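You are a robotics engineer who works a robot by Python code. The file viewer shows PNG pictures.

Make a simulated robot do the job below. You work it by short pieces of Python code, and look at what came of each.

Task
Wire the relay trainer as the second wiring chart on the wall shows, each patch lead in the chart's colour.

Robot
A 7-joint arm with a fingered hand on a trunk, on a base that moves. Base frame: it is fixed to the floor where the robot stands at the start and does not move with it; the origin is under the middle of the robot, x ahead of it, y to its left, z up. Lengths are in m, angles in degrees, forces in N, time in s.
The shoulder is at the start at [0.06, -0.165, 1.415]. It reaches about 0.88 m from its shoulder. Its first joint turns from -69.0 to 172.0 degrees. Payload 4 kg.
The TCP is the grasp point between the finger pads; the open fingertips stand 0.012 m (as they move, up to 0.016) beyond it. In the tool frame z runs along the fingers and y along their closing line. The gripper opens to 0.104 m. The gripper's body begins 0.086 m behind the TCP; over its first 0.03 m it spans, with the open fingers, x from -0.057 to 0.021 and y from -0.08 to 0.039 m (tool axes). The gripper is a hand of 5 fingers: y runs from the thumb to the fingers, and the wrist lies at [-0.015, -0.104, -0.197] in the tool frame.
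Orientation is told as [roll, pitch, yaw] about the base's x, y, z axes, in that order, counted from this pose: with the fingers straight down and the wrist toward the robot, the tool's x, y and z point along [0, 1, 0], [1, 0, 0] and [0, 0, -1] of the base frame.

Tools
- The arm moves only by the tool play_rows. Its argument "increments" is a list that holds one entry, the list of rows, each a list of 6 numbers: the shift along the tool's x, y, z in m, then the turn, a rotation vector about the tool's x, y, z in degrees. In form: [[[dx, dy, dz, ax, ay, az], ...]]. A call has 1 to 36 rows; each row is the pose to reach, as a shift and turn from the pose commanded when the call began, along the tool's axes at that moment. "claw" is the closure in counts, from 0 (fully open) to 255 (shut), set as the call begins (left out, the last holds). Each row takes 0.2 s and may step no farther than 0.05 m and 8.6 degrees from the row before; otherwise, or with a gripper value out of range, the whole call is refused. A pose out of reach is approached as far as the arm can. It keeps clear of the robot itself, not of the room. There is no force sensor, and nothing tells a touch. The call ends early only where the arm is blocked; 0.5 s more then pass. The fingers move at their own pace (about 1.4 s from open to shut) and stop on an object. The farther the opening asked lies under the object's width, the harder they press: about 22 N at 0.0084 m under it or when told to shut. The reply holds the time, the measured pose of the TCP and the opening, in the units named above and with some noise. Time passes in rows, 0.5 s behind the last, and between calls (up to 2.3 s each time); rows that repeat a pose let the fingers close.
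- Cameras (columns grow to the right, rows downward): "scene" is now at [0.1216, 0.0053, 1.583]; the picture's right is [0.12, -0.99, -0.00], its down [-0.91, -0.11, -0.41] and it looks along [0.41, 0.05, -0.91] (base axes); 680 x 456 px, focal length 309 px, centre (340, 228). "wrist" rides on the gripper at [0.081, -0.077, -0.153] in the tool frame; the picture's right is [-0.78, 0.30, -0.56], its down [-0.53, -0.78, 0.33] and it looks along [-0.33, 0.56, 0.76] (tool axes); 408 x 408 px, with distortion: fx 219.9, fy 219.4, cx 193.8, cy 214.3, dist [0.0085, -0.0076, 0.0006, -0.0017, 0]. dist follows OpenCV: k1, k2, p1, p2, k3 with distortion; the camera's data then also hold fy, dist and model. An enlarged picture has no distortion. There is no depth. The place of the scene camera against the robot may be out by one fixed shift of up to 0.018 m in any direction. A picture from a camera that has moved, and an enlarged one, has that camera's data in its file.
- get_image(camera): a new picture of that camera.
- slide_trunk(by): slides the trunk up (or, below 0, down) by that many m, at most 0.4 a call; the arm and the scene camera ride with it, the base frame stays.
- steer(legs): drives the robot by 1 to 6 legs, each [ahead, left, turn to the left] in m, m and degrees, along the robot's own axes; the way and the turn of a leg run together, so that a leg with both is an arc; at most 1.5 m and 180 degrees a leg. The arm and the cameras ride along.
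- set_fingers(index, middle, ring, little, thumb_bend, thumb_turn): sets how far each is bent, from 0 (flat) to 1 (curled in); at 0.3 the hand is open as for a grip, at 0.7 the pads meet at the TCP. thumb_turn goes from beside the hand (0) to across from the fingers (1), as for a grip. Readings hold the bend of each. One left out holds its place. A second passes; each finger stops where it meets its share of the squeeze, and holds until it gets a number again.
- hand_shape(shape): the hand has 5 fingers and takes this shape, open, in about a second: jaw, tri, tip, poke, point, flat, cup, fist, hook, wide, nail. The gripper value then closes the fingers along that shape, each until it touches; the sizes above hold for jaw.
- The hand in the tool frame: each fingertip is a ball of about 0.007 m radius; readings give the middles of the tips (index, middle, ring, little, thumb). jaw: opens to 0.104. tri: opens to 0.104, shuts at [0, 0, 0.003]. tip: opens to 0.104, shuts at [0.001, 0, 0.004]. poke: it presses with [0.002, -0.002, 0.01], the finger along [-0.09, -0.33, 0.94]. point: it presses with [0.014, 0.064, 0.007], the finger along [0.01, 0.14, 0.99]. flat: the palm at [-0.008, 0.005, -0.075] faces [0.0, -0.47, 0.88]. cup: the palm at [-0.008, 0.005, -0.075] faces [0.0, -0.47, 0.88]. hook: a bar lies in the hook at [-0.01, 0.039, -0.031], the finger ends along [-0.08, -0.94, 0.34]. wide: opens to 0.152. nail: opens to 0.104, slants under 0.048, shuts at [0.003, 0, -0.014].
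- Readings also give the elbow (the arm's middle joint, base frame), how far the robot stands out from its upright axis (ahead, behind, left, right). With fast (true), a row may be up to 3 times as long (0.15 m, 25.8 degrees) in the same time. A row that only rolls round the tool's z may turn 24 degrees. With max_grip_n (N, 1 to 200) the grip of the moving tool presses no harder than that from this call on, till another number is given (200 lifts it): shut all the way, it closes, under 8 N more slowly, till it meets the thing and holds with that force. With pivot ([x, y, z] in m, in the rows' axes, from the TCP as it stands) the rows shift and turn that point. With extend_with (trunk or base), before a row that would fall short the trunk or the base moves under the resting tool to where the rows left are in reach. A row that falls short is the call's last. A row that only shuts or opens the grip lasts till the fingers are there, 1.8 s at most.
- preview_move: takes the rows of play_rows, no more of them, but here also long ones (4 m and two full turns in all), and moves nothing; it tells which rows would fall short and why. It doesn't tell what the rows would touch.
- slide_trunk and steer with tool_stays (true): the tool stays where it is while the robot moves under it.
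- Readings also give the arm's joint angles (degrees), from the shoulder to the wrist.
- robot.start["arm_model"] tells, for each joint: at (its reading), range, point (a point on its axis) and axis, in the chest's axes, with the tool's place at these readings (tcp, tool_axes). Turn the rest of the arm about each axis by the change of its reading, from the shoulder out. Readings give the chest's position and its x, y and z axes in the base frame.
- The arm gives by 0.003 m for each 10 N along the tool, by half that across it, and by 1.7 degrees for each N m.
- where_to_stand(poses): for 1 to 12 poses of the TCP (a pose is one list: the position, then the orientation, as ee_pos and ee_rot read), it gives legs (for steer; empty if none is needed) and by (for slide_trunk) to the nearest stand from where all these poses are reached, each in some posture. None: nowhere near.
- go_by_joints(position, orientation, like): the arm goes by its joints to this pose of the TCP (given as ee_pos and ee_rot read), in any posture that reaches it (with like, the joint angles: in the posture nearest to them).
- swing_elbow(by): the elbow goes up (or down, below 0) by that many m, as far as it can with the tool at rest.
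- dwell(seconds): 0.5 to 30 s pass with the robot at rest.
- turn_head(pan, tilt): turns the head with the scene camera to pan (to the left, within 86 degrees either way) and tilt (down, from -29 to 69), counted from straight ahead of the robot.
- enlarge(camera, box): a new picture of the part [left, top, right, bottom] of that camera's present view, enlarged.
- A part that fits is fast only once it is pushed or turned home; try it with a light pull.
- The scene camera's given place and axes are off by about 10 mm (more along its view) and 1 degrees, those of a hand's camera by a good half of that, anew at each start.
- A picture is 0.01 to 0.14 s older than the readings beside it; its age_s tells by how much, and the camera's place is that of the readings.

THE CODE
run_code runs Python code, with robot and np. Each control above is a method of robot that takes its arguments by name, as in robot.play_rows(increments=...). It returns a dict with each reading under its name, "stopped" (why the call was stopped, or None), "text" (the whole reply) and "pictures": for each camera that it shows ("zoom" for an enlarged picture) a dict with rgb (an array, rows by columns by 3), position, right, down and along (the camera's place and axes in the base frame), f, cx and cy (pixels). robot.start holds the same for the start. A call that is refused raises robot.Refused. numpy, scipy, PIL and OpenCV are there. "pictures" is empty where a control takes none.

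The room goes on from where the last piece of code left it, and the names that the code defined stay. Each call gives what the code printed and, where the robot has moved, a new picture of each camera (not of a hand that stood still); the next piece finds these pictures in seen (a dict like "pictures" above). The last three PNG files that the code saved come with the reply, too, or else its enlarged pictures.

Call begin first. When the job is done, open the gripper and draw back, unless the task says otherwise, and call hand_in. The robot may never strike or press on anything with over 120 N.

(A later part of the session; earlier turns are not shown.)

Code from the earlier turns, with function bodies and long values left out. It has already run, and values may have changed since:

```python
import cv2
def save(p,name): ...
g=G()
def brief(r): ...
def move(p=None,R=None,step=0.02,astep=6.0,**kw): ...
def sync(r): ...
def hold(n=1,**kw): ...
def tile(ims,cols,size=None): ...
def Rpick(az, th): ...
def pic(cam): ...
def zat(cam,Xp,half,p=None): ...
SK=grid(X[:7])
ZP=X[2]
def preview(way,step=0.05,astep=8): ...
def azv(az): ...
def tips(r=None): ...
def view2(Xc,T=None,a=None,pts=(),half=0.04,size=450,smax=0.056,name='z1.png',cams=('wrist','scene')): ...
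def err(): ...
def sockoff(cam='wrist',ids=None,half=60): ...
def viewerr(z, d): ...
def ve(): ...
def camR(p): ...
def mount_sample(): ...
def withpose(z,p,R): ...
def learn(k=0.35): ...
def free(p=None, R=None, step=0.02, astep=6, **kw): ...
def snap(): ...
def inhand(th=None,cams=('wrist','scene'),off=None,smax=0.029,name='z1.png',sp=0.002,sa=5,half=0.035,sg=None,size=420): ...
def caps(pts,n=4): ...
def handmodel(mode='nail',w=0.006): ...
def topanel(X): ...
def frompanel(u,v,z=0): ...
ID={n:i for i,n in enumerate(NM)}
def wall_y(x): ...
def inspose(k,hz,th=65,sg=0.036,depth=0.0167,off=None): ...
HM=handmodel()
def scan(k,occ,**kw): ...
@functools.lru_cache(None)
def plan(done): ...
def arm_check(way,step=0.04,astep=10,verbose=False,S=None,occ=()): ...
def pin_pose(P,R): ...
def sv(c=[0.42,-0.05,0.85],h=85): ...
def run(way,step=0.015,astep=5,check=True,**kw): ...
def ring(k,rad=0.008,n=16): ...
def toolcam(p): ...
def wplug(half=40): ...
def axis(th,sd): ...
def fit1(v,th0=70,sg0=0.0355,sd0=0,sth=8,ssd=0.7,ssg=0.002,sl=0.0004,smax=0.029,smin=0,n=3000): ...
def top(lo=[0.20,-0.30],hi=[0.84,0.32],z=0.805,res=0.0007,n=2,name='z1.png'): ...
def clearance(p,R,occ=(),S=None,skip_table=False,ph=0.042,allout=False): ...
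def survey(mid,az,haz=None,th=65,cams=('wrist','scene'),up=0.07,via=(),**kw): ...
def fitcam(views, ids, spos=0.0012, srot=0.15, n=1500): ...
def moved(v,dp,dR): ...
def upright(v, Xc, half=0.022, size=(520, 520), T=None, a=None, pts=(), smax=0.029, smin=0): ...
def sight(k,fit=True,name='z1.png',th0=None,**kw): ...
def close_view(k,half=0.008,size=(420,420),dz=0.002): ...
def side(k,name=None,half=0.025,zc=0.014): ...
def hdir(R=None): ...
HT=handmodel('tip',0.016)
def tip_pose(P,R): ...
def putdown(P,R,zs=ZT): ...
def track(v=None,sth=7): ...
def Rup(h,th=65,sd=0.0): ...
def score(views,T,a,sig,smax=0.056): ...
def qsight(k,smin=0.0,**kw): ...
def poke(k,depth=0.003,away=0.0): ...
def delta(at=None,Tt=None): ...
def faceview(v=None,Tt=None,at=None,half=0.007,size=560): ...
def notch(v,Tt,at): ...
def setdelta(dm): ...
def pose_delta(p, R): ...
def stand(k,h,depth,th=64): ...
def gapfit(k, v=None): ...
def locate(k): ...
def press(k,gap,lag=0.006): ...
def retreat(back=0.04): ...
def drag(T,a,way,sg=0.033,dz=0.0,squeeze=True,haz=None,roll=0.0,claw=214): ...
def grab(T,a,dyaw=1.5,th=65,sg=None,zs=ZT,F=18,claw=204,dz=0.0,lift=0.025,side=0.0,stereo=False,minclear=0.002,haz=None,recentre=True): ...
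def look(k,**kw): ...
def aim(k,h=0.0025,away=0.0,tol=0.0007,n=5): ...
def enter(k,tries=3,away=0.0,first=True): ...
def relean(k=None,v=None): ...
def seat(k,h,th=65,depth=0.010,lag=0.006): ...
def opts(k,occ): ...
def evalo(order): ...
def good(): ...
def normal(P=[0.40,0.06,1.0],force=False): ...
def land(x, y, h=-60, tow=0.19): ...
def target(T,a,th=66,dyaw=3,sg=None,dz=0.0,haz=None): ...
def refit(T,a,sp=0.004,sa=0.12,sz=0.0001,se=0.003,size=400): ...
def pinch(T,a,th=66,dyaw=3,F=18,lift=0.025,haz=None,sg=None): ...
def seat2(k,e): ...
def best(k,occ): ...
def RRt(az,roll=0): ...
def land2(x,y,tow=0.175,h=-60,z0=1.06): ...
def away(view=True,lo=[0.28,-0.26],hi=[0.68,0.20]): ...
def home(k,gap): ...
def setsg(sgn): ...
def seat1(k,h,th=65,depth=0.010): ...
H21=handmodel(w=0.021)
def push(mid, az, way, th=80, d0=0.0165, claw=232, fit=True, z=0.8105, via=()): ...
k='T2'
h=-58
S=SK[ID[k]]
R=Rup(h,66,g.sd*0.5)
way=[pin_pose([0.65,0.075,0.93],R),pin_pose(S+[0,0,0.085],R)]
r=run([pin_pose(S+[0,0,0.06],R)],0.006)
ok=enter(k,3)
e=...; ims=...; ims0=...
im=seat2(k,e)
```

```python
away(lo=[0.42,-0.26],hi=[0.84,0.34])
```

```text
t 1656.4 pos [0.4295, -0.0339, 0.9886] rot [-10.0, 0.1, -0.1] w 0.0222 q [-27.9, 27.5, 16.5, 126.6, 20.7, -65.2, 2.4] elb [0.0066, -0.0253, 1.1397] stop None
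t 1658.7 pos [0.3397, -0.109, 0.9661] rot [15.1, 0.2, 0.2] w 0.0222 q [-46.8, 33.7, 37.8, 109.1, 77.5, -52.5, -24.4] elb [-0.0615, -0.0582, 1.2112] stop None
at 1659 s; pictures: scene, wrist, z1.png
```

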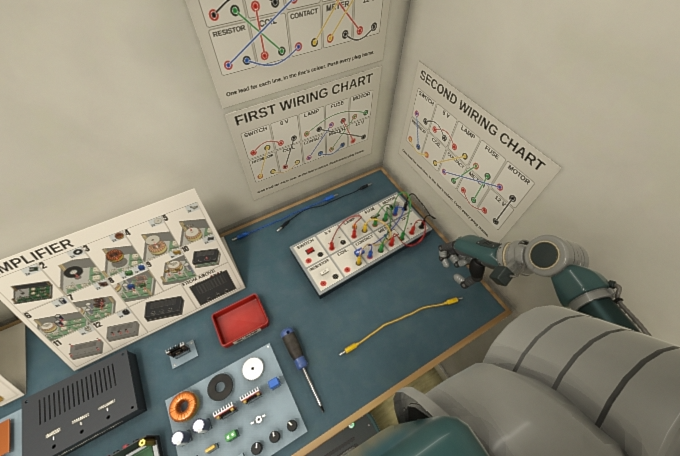

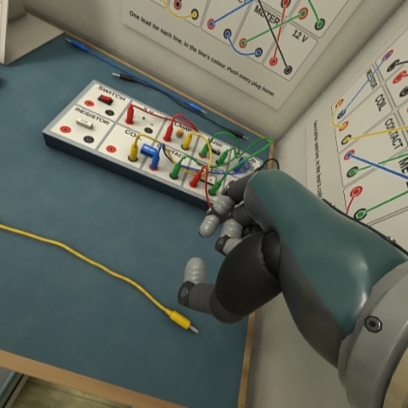

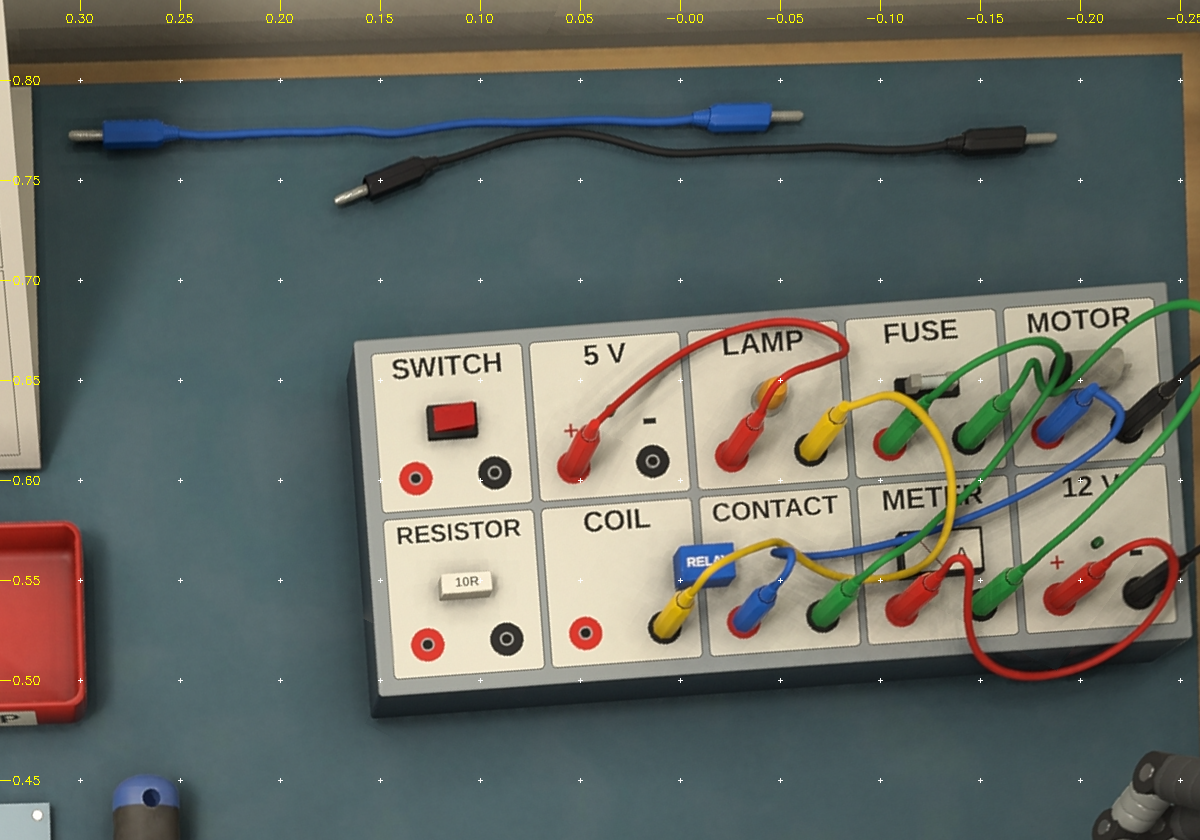

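```python
r=run([pin_pose([0.50,0.10,1.06],Rpick(60,75))],0.02); brief(r)
r=robot.slide_trunk(by=-0.10); sync(r); r=hold(2); sync(r); brief(r); print(r['chest position'])
for th in (60,66,72):
    R=Rpick(21,th); P=np.array([0.751,0.141,0.8105])+azv(21)*0.0165
    print(th,clearance(*tip_pose(P,R),g.occ,HT,True,allout=True),preview([tip_pose(P+[0,0,0.1],R),tip_pose(P,R)])[:120].replace('\n',' '))
    R=Rpick(2,th); P=np.array([0.772,0.272,0.8105])+azv(2)*0.0165
    print(' blue',th,clearance(*tip_pose(P,R),g.occ,HT,True,allout=True),preview([tip_pose(P+[0,0,0.1],R),tip_pose(P,R)])[:120].replace('\n',' '))
```

```text
t 1663.0 pos [0.502, 0.0992, 1.0448] rot [15.1, 0.3, -30.2] w 0.0222 q [-9.3, 12.3, 2.2, 131.5, 2.9, -83.9, 40.0] elb [0.0965, 0.0643, 1.0807] stop None
t 1665.3 pos [0.5019, 0.0983, 0.9457] rot [15.1, 0.2, -30.2] w 0.0222 q [-9.3, 12.7, 2.1, 131.5, 3.2, -83.9, 40.3] elb [0.096, 0.062, 0.9824] stop None
[0.0728, 0.3001, 1.312]
60 [('back', 32, 0), ('box', 36, 54), ('switch', 57, 62), ('sign', 76, 69)] every row is in reach fingertips at the last pose, as now bent (base frame): [[0.767, 0.127, 0.827], [0.735, 0.138, 0.85
 blue 60 [('sign', -39, 68), ('back', 10, 75), ('box', 83, 46), ('scrap', 115, 69)] would fall short: row 10 (row 10: joint 4 at its end (1 is at the shoulder); short by 0.035 m and 0.0 degrees; the last 
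66 [('back', 32, 0), ('box', 43, 53), ('sign', 65, 69), ('switch', 67, 62)] every row is in reach fingertips at the last pose, as now bent (base frame): [[0.769, 0.128, 0.827], [0.739, 0.14, 0.853
 blue 66 [('sign', -48, 68), ('back', -9, 75), ('box', 89, 46), ('switch', 127, 46)] would fall short: row 9, 10 (row 9: the arm is stretched; short by 0.009 m and 0.0 degrees; the last pose is in reach wi
72 [('back', 25, 75), ('box', 48, 51), ('sign', 54, 69), ('switch', 75, 53)] every row is in reach fingertips at the last pose, as now bent (base frame): [[0.77, 0.128, 0.828], [0.743, 0.142, 0.856
 blue 72 [('sign', -57, 69), ('back', -29, 75), ('box', 96, 46), ('switch', 134, 46)] would fall short: row 9, 10 (row 9: joint 4 at its end (1 is at the shoulder); short by 0.045 m and 0.0 degrees; the las
at 1665 s; pictures: scene, wrist
```

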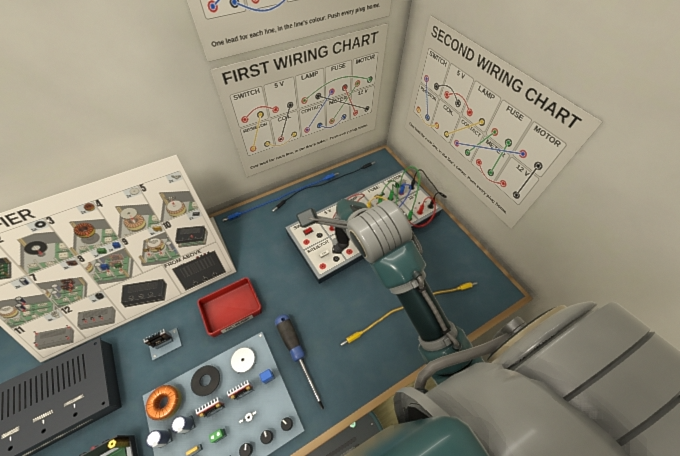

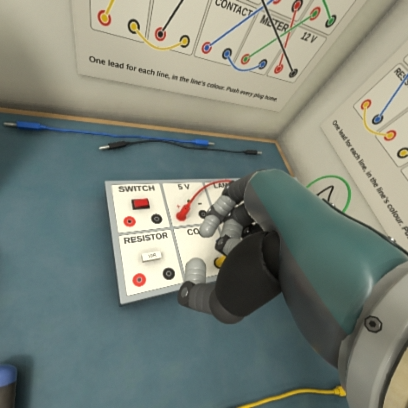

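```python
push([0.751,0.141],111,[([0.730,0.136],92)],th=68,d0=0.0155,via=[tip_pose([0.62,0.13,0.96],Rpick(35,70))])
```

```text
ik True q end [ 32.  -7.  -3.  68. -36. -72.  85.] elbow-wall 0.371 worst (0.0329, 'back', 0, array([0.764, 0.145, 0.894]))
(True, np.float64(0.3711465140553871), (0.0329, 'back', 0, array([0.764, 0.145, 0.894])))
t 1669.4 pos [0.7661, 0.1471, 0.8899] rot [22.2, -0.3, -68.9] w 0.0222 q [36.9, 9.4, -31.3, 67.3, -14.2, -79.1, 102.3] elb [0.3456, 0.092, 1.0528] stop None
tip [0.7387 0.1718 0.8054] pinch [0.7524 0.1386 0.8055] az 112.4 el -0.1 [1.72]
[('back', 32, 0), ('box', 45, 51), ('sign', 65, 69), ('switch', 70, 54)]
(array([0.1, 1.1, 0.3]), array([-0.1, -0. ,  0.2]))
(array([-0.3,  0.4,  0.2]), array([-0.1, -0.2,  0. ]))
at 1683 s; pictures: scene, wrist, z1.png
```

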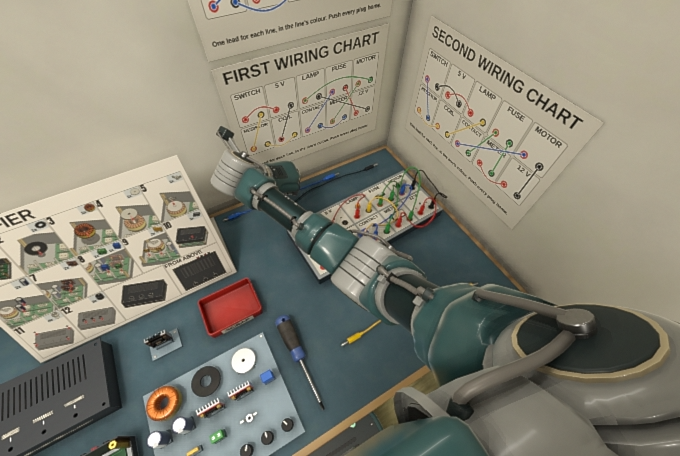

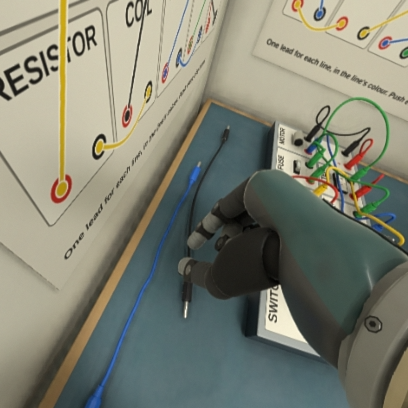

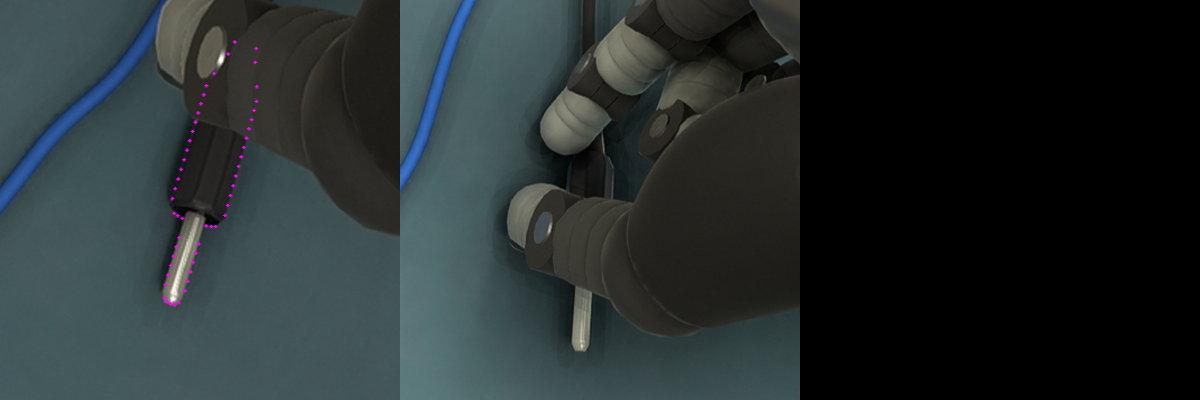

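```python
r=run([tip_pose([0.69,0.13,0.96],Rpick(20,70))],0.02)
robot.hand_shape(shape='nail'); hold(4,claw=204,max_grip_n=5)
T,a=survey([0.731,0.138,0.8055],105,cams=('wrist',),up=0.085,via=[pin_pose([0.68,0.12,0.97],Rpick(65,75)),pin_pose([0.70,0.10,0.95],Rpick(100,68))],sz=0.0001,sp=0.005,sa=7)
P,R=target(T,a); print(clearance(*pin_pose(P,R),g.occ,H21,True,allout=True)); print(preview([pin_pose(P,R)])[:100])
```

```text
ik True q end [ 37.  33. -30.  58.  76. -54. -15.] elbow-wall 0.214 worst (0.0362, 'back', 7, array([0.718, 0.091, 0.876]))
t 1692.2 pos [0.7194, 0.0909, 0.8745] rot [25.1, 0.1, 15.0] w 0.0211 q [37.0, 31.7, -27.9, 58.3, 74.1, -55.1, -14.9] elb [0.3223, -0.0338, 1.0857] stop None
tip [0.7231 0.1714 0.8055] pinch [0.7324 0.1366 0.8055] az 104.9 el 0.0 [2.29]
[('back', 18, 46), ('box', 21, 19), ('switch', 51, 19), ('T4', 55, 69)]
every row is in reach
fingertips at the last pose, as now bent (base frame): [[0.751, 0.143, 0.808],
at 1692 s; pictures: scene, wrist, z1.png
```

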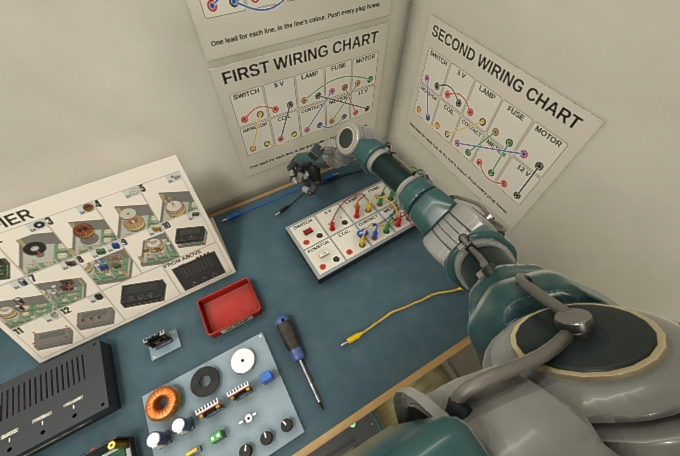

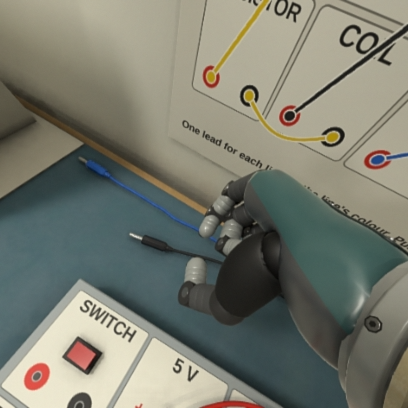

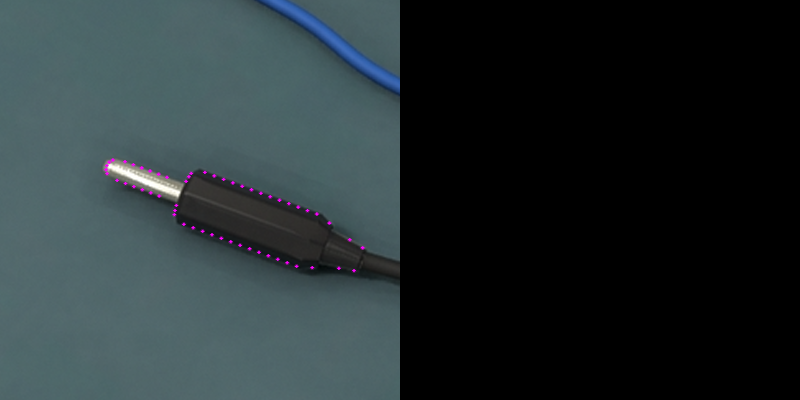

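```python
grab(T,a,th=66,dyaw=3); print(good())
```

```text
clear [('back', 18, 46), ('box', 21, 19), ('switch', 51, 19), ('T4', 55, 69)]
recentre [0.8 1.2 0. ] az 105.3 [2.44]
down (array([ 0.4, -0.5,  0.9]), array([-0. ,  0.1, -0.3]))
shut (array([ 0.1, -0.6,  1.3]), array([-0. ,  0.1, -0.3])) 0.0066
width 0.0046 [0.005, 0.0088, -0.0131] [0.0037, -0.0114, -0.0155]
theta 67.8 side 2.3 sg 0.0381 dy -0.0000 score 3.07 tip [0.037  0.0003 0.0031]
hold: width 0.0046 tips gap 0.0202 lean seen 1.2916126196678626 model -1.0
True
at 1704 s; pictures: scene, wrist, z1.png
```

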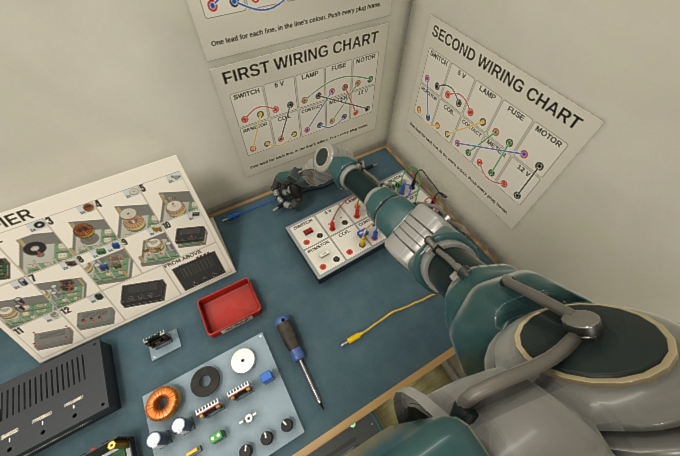

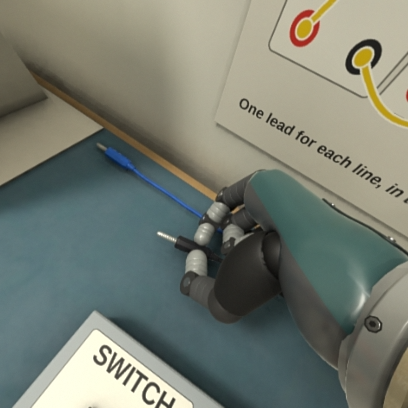

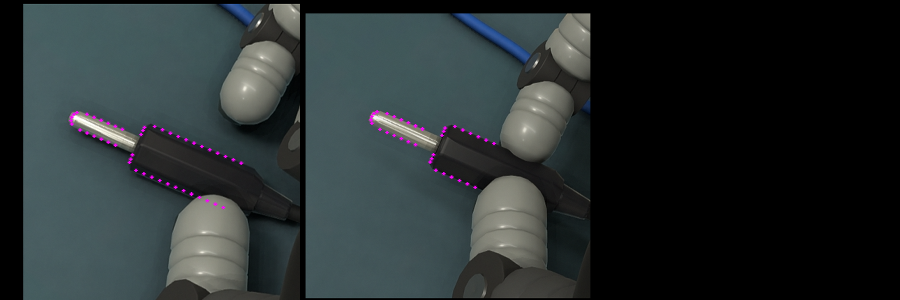

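```python
ims=[]; R=Rup(-60,65,g.sd*0.5)
way=[pin_pose([0.727,0.14,0.89],Rpick(100,72)),pin_pose([0.72,0.14,0.93],Rpick(92,82))]
r=run(way,0.012,4)
r=robot.slide_trunk(by=0.098); sync(r); r=hold(2); sync(r); brief(r); print(r['chest position'])
way=[pin_pose([0.715,0.14,1.08],Rpick(90,108)),pin_pose([0.70,0.19,1.135],Rpick(90,120))]
r=run(way,0.010,4); sv([0.70,0.1,0.88],70)
way=[pin_pose([0.56,0.21,1.135],R),pin_pose([0.43,0.20,1.125],R),pin_pose([0.385,0.13,1.10],R),pin_pose([0.382,0.10,1.088],R)]
print(preview(way)[:100]); r=run(way,0.012,4); brief(r); robot.dwell(seconds=6); track(); sv([0.42,0.08,0.88],70)
save(tile(ims,2,(600,600)),'z1.png')
land2(0.380,0.10)
```

```text
t 1709.4 pos [0.7188, 0.1394, 1.0146] rot [8.1, 0.1, 1.9] w 0.0044 q [37.3, 32.1, -37.9, 82.3, 35.5, -60.9, 29.3] elb [0.3209, -0.036, 1.1839] stop None
[0.0756, 0.2989, 1.4096]
every row is in reach
fingertips at the last pose, as now bent (base frame): [[0.391, 0.104, 1.085],
t 1723.2 pos [0.3904, 0.0888, 1.0852] rot [-65.1, 1.2, 29.8] w 0.0043 q [-0.5, 52.4, -67.9, 143.5, -53.0, -98.3, 14.5] elb [0.136, -0.1206, 1.1875] stop None
theta 71.2 side 2.4 sg 0.0387 dy 0.0001 score 3.82 tip [0.0383 0.0005 0.0012]
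t 1737.7 pos [0.3883, -0.0885, 0.9065] rot [-65.2, 1.2, 29.8] w 0.0043 q [-6.7, 66.1, -67.4, 106.0, -58.0, -72.4, 59.6] elb [0.1231, -0.167, 1.2548] stop None
theta 72.1 side 2.1 sg 0.0386 dy -0.0002 score 4.37 tip [0.0385 0.0001 0.0006]
at 1738 s; pictures: scene, wrist, z1.png, z2.png
```

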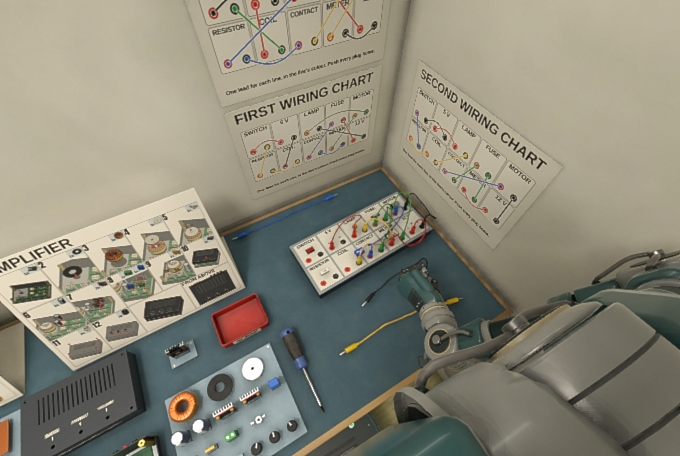

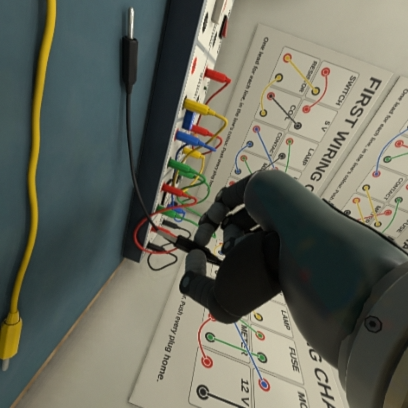

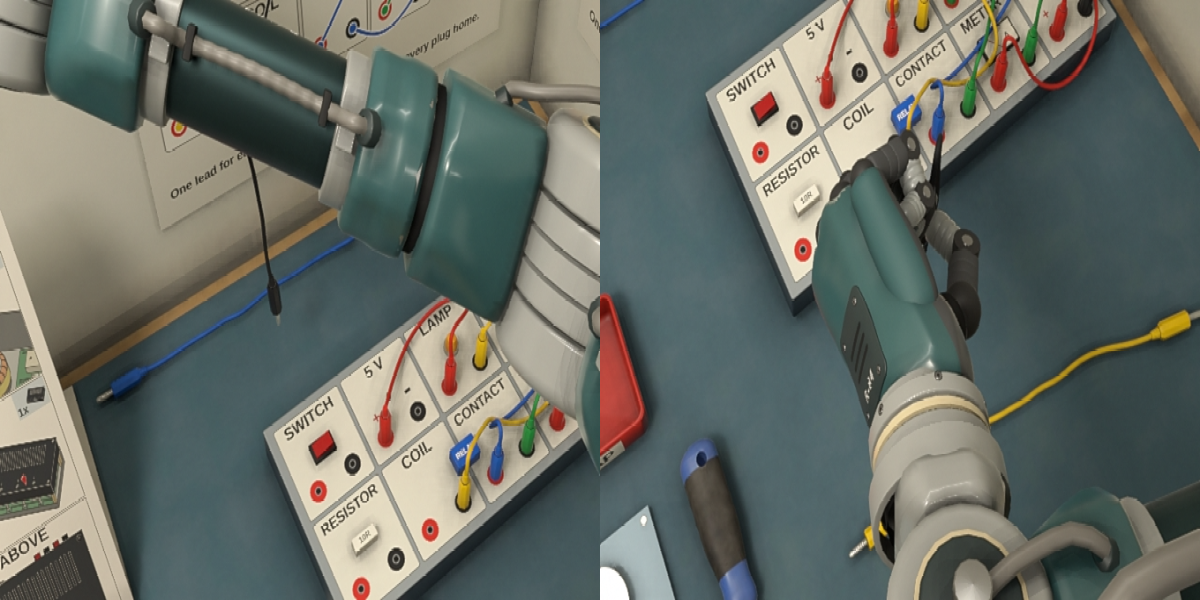

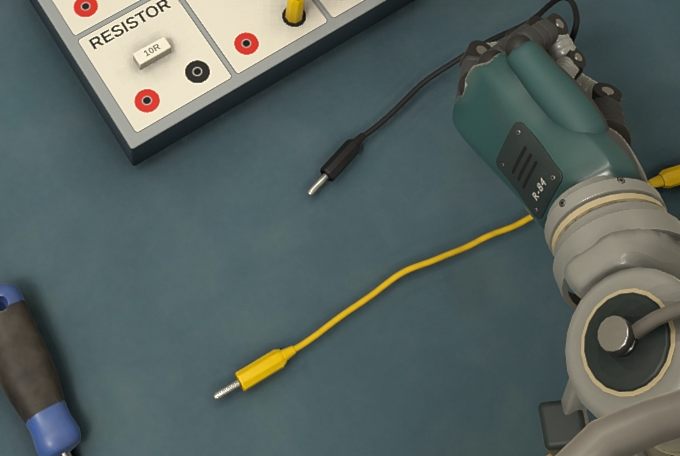

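```python
k='T3'; S=SK[ID[k]]
for hh in (-62,-66,-70,-75,-80):
    print(hh,clearance(*pin_pose(S+[0,0,0.028],Rup(hh,65,g.sd)),g.occ,HM,True,allout=True))
h=-66; R=Rup(h,66,g.sd*0.5); ims=[]
way=[pin_pose([0.43,-0.02,0.945],R),pin_pose([0.48,0.025,0.96],R),pin_pose([0.53,0.035,0.955],R),pin_pose([0.575,0.028,0.94],R),pin_pose(S+[0,0,0.085],R),pin_pose(S+[0,0,0.06],R)]
print(arm_check(way,occ=g.occ))
r=run(way,0.007); brief(r); track(); sv([0.5,0.02,0.86],60); ims.append(side(k,half=0.035,zc=0.02))
save(tile(ims,2,(550,500)),'z1.png')
```

```text
-62 [('T2', 8, 29), ('relay', 11, 15), ('led1', 15, 3), ('B3', 15, 19)]
-66 [('T2', 10, 29), ('relay', 11, 15), ('led1', 15, 3), ('box', 17, 75)]
-70 [('T2', 9, 36), ('box', 9, 75), ('relay', 11, 15), ('led1', 15, 3)]
-75 [('box', 4, 75), ('T2', 8, 36), ('relay', 11, 15), ('led1', 16, 5)]
-80 [('T2', 6, 36), ('box', 8, 75), ('relay', 12, 15), ('led1', 16, 5)]
ik True q end [ 18.  38. -62.  83. -42. -65.  35.] elbow-wall 0.126 worst (0.0261, 'T2', 9, array([0.601, 0.01 , 0.891]))
(True, np.float64(0.1261723899555821), (0.0261, 'T2', 9, array([0.601, 0.01 , 0.891])))
t 1748.1 pos [0.6038, 0.0106, 0.8916] rot [-65.8, 1.0, 24.1] w 0.0043 q [17.7, 37.5, -61.2, 83.4, -42.2, -64.3, 35.0] elb [0.2274, -0.0531, 1.1469] stop None
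theta 72.1 side 1.9 sg 0.0387 dy -0.0001 score 3.68 tip [ 0.0385 -0.      0.0006]
at 1748 s; pictures: scene, wrist, z1.png
```

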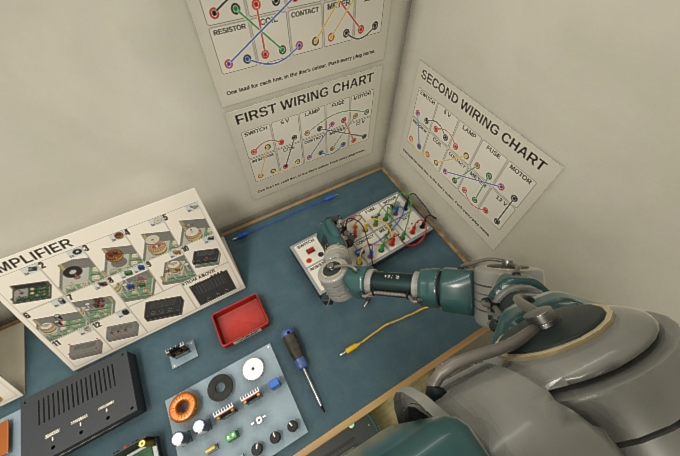

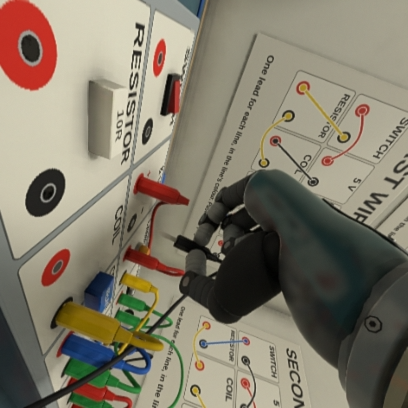

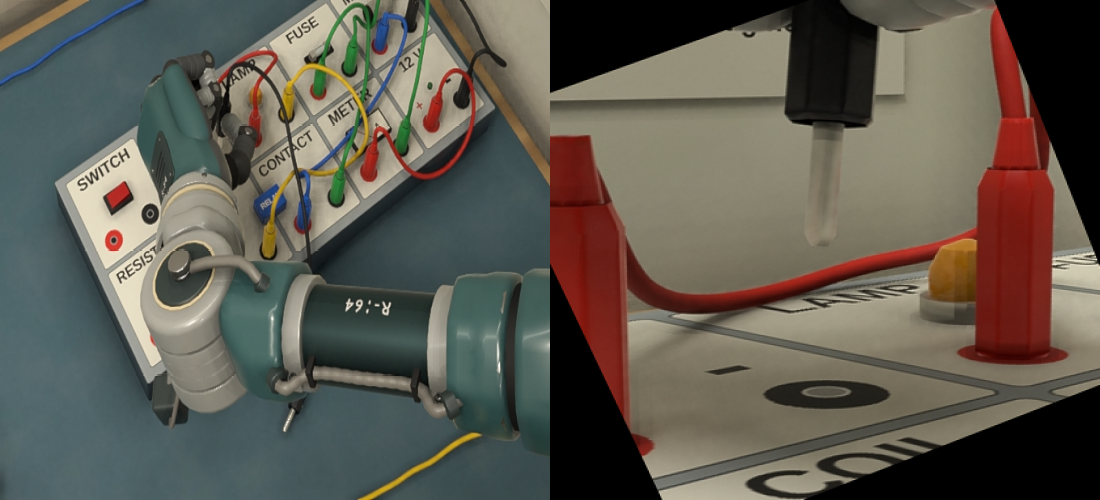

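```python
ok=enter(k,3); print(ok); save(tile(g.ims,3,(400,400)),'z1.png')
```

```text
T3 tip: away -0.1 right -0.9 up 21.6 | th 72.4 sg 38.7 | tilt away -5.7 right -3.6 | lag -0.2 |  3.72
     lean: model 3.2 seen 5.5 -> th 74.4 sd 0.8 away -1.6
  T3 tip: away 1.0 right 0.4 up 8.1 | th 72.7 sg 38.8 | tilt away -6.0 right -3.5 | lag 0.1 |  3.93
     lean: model 3.6 seen 5.7 -> th 74.5 sd 0.5 away -0.4
  T3 tip: away 0.2 right -0.1 up 1.9 | th 74.6 sg 38.6 | tilt away -8.2 right -3.4 | lag -0.6 |  4.05
     lean: model 5.8 seen 5.9 -> th 74.7 sd 0.4 away 0.1
  T3 tip: away 0.2 right -0.2 up -2.9 | th 74.0 sg 38.5 | tilt away -7.7 right -3.0 | lag -0.9 |  4.58
IN
     lean: model 5.3 seen 5.8 -> th 74.4 sd 0.1 away -0.1
True
at 1752 s; pictures: scene, wrist, z1.png
```

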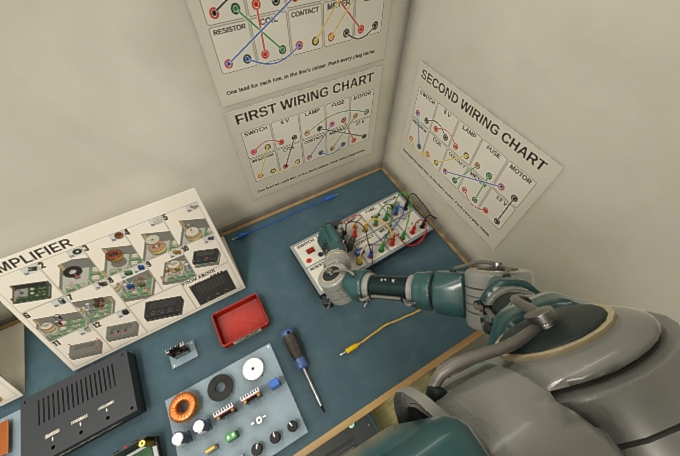

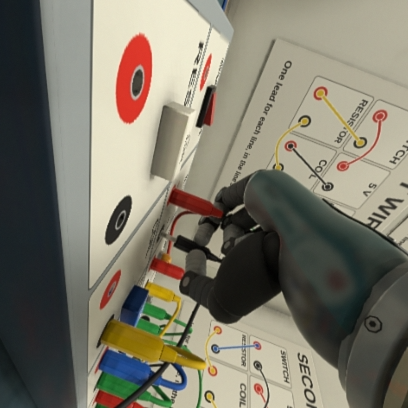

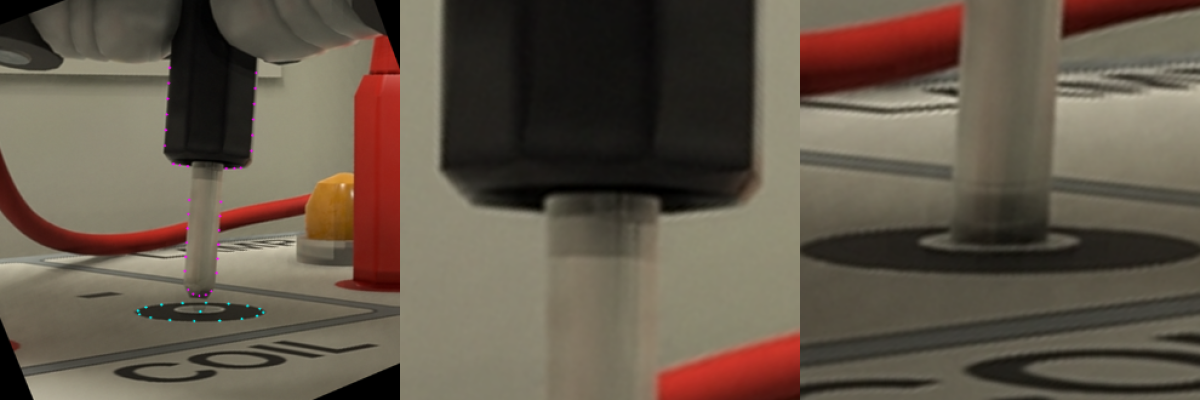

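```python
ims,e=seat1(k,h,65,0.0095); brief(g.r); save(tile(ims,2),'z1.png')
```

```text
clear [('T2', 13, 35), ('relay', 15, 15), ('box', 19, 75), ('B3', 19, 19)]
  T3 tip: away 1.4 right -0.0 up -3.4 | th 63.0 sg 38.1 | tilt away 2.1 right 0.4 | lag -0.3 |  4.81
  err [-0.7  0.3 -0.1]
t 1754.8 pos [0.5992, 0.0139, 0.859] rot [-65.1, 0.3, 23.7] w 0.003 q [17.8, 34.2, -62.7, 76.3, -45.4, -62.6, 40.7] elb [0.2287, -0.0408, 1.1332] stop None
at 1755 s; pictures: scene, wrist, z1.png
```

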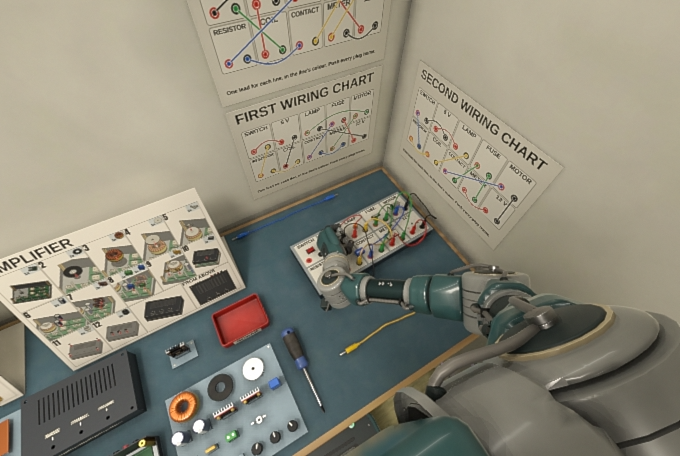

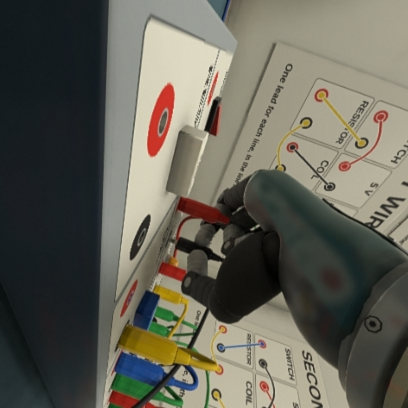

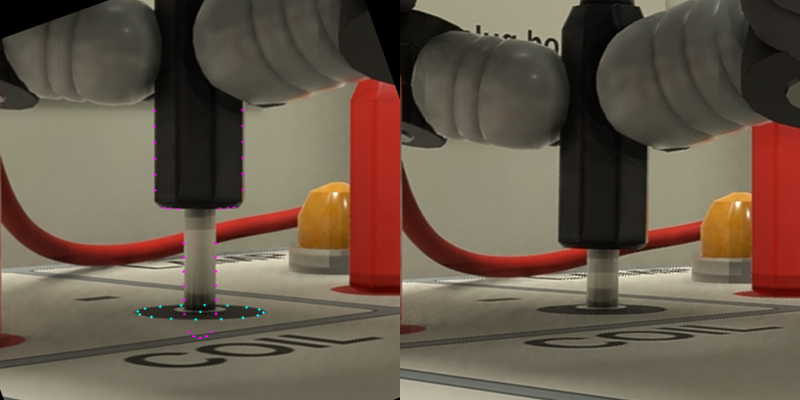

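```python
im=seat2(k,e); save(im,'z2.png'); home(k,0.0075)
```

```text
press start offset [ 0.   0.1 -0.7]
  pressed (array([1.6, 1.1, 5.7]), array([ 0.1, -0.3, -0.1]))
at 1771 s; pictures: scene, wrist, z2.png, z1.png
```

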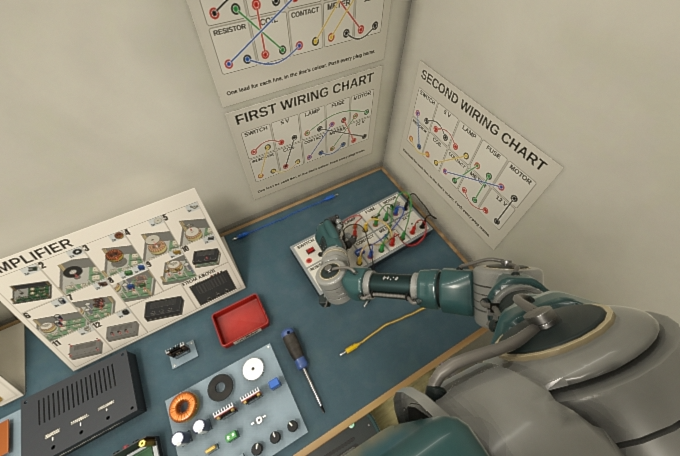

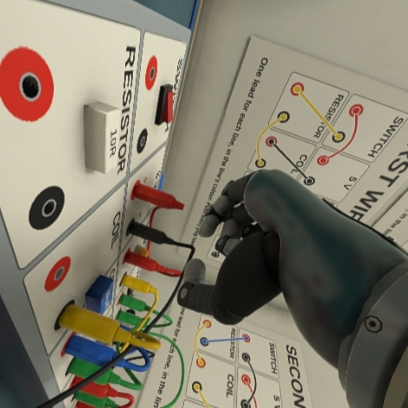

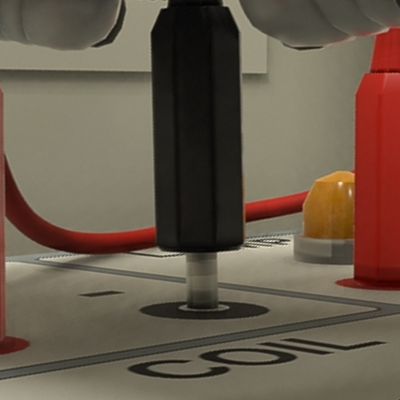

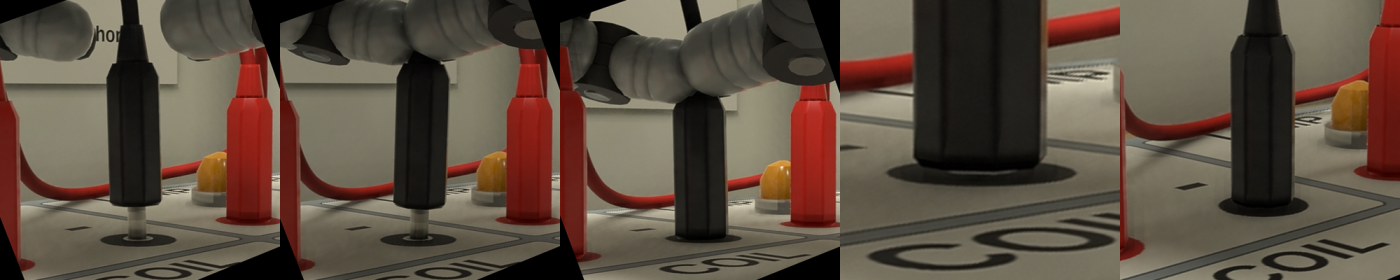

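```python
def foot(k,w=None,size=400,half=0.011):
    v=zat('wrist',SK[ID[k]],34,w or pic('wrist')); 
    return upright(v,SK[ID[k]]+[0,0,0.003],half,(size,size))
move(g.p+[0,0,-0.012],step=0.006); hold(1)
w=pic('wrist'); print(w['position'][2]-ZP)
save(tile([foot(j,w) for j in ('T2','T3','T4','B3')],4,(350,350)),'z1.png')
```

```text
0.03807508293355588
at 1772 s; pictures: scene, wrist, z1.png
```

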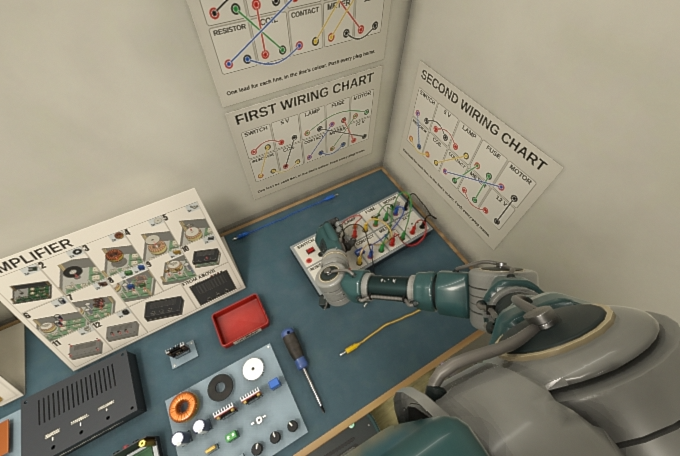

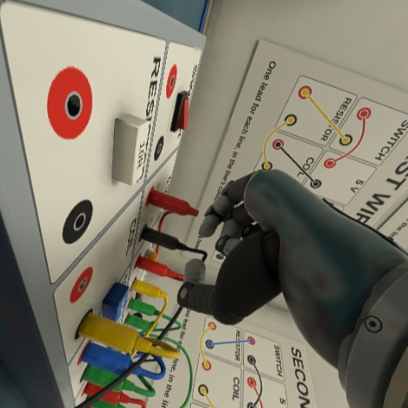

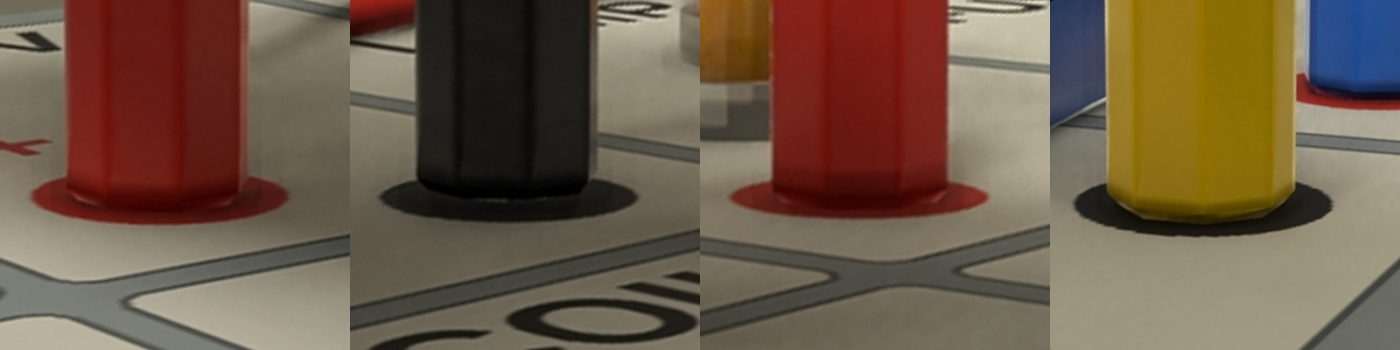

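```python
pi=press(k,0.002,0.0075)
free(g.p-hdir()*0.003+[0,0,0.008],step=0.008); w=pic('wrist')
save(tile(pi+[foot(j,w) for j in ('T2','T3','T4','B3')],4,(350,350)),'z1.png')
```

```text
press start offset [-0.2 -0.1 -0.8]
  pressed (array([0.6, 0.1, 8.6]), array([ 0.1, -0.5, -0. ]))
at 1784 s; pictures: scene, wrist, z1.png
```

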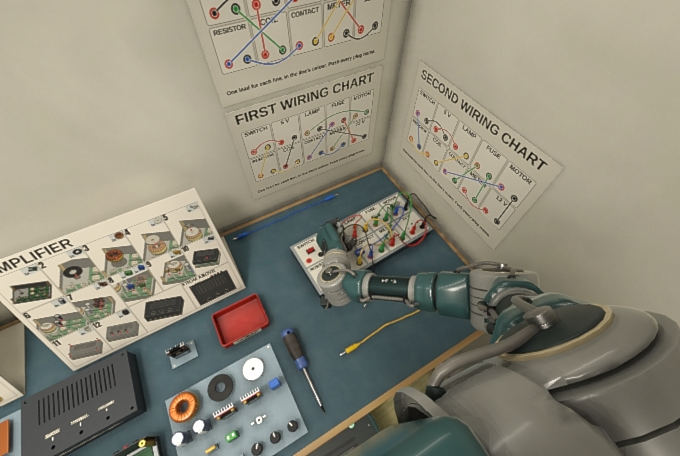

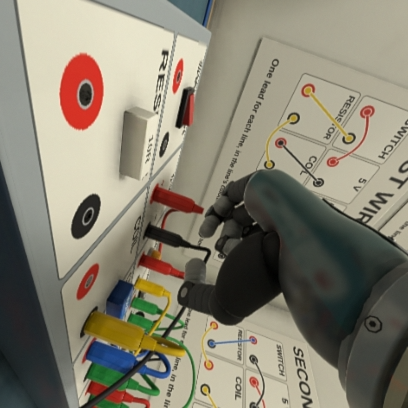

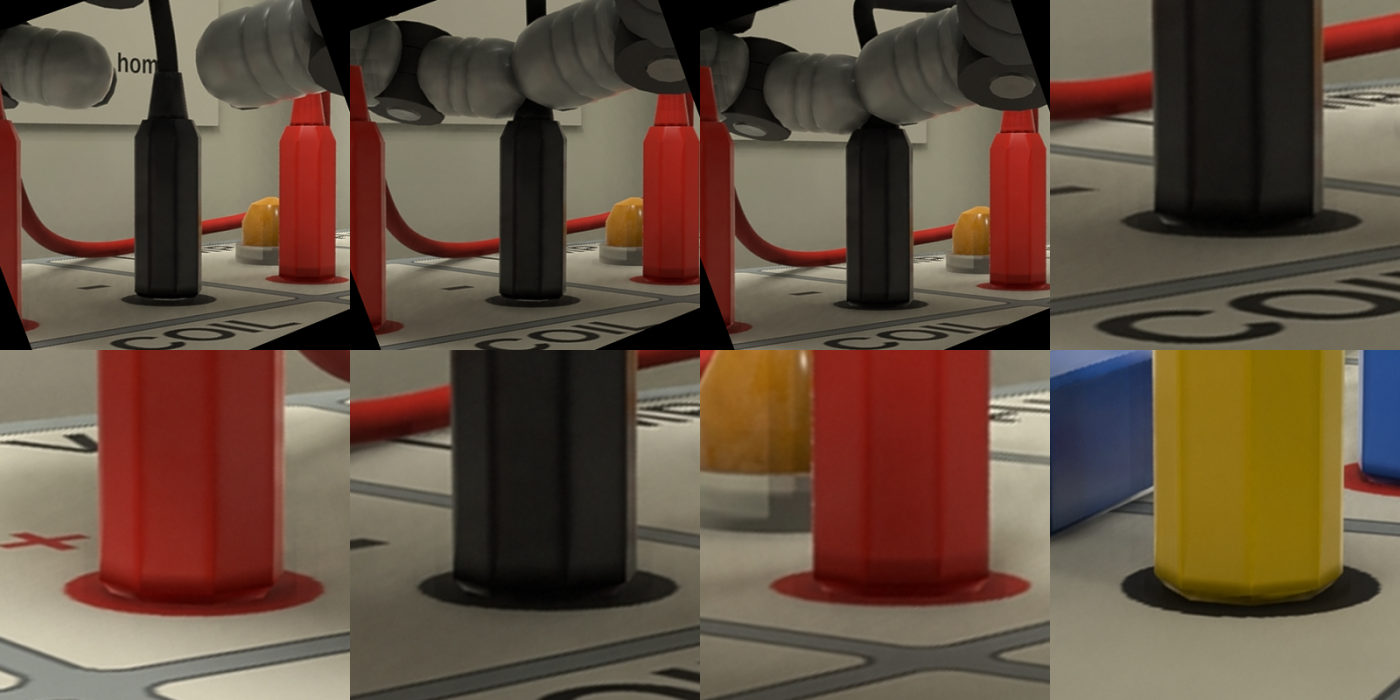

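```python
free(g.p-hdir()*0.003+[0,0,0.014],step=0.008); away()
```

```text
t 1792.0 pos [0.43, -0.0348, 0.9871] rot [-10.1, -0.3, -0.1] w 0.021 q [-13.1, 84.7, -34.1, 127.0, 5.6, -48.7, 74.9] elb [0.1406, -0.2007, 1.3636] stop None
t 1796.9 pos [0.3374, -0.1076, 0.9651] rot [14.9, 0.0, 0.1] w 0.021 q [-42.5, 28.4, 40.4, 109.5, 74.1, -58.7, -26.7] elb [-0.0566, -0.0349, 1.1822] stop None
at 1797 s; pictures: scene, wrist, z1.png
```

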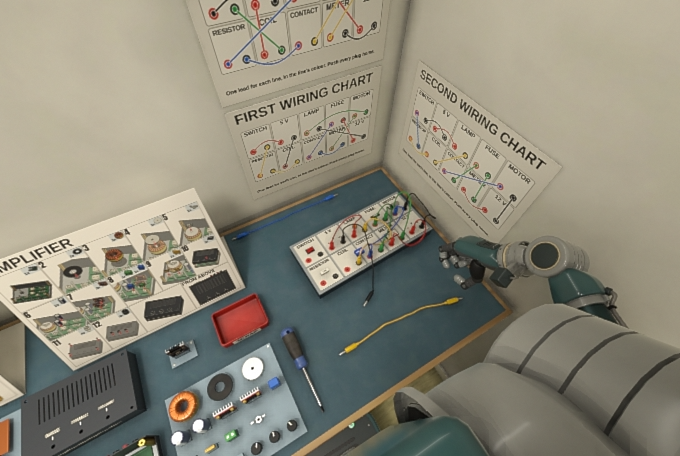

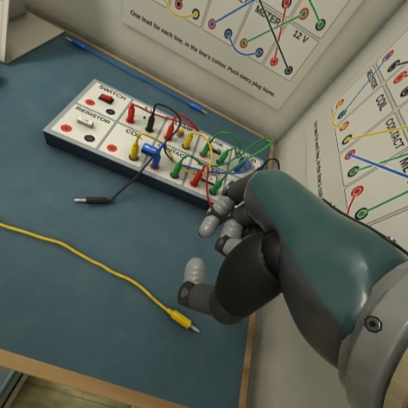

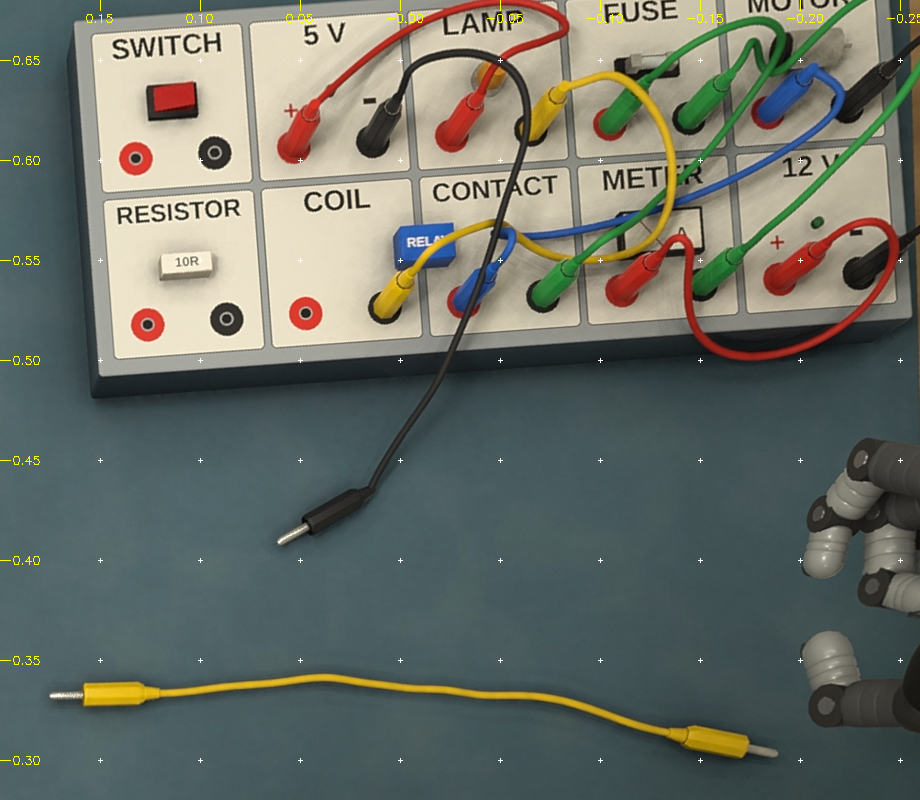

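```python
push([0.425,0.033],120,[([0.405,0.026],96)],via=[tip_pose([0.41,0.0,0.95],Rpick(60,80))])
im0=cv2.imread('z1.png')
robot.hand_shape(shape='nail'); hold(4,claw=204,max_grip_n=5)
normal(force=True)
T,a=survey([0.405,0.029,0.8055],107,cams=('wrist',),sz=0.0001,sp=0.005,sa=7)
P,R=target(T,a); print(clearance(*pin_pose(P,R),g.occ,H21,True,allout=True))
```

```text
ik True q end [-17. -20.  21. 115. -27. -56.  41.] elbow-wall 0.275 worst (0.0582, 'B3', 2, array([0.439, 0.04 , 0.894]))
(True, np.float64(0.274719457029507), (0.0582, 'B3', 2, array([0.439, 0.04 , 0.894])))
t 1800.8 pos [0.44, 0.0383, 0.8921] rot [10.0, 0.0, -59.7] w 0.021 q [-21.9, 4.2, 2.8, 114.8, -23.8, -67.2, 67.3] elb [0.025, 0.1121, 1.0873] stop None
tip [0.4103 0.0619 0.8054] pinch [0.4284 0.0307 0.8056] az 120.1 el -0.2 [2.32]
[('box', 26, 6), ('B3', 42, 9), ('B4', 52, 7), ('relay', 68, 7)]
(array([0.7, 1. , 0.3]), array([ 0.1,  0. , -0.3]))
(array([ 1.4,  0.7, -0.1]), array([-0.1, -0.3, -0.2]))
t 1825.6 pos [0.4014, 0.0568, 0.9857] rot [5.1, 0.0, -0.1] w 0.0217 q [-34.3, 30.3, 9.8, 132.7, 25.7, -60.4, 16.4] elb [-0.0159, -0.0355, 1.159] stop None
ik True q end [-27.  48.  -0.  88. 100. -41. -44.] elbow-wall 0.167 worst (0.0647, 'B4', 7, array([ 0.394, -0.018,  0.861]))
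t 1827.7 pos [0.3923, -0.0151, 0.8641] rot [24.7, -0.1, 17.1] w 0.0217 q [-27.2, 44.8, 3.5, 89.0, 94.8, -44.5, -42.2] elb [0.0387, -0.0983, 1.1866] stop None
tip [0.3982 0.0595 0.8055] pinch [0.4071 0.0246 0.8055] az 104.3 el 0.0 [1.93]
[('box', 22, 7), ('B4', 43, 46), ('B3', 44, 7), ('B5', 47, 46)]
at 1828 s; pictures: scene, wrist, z1.png
```

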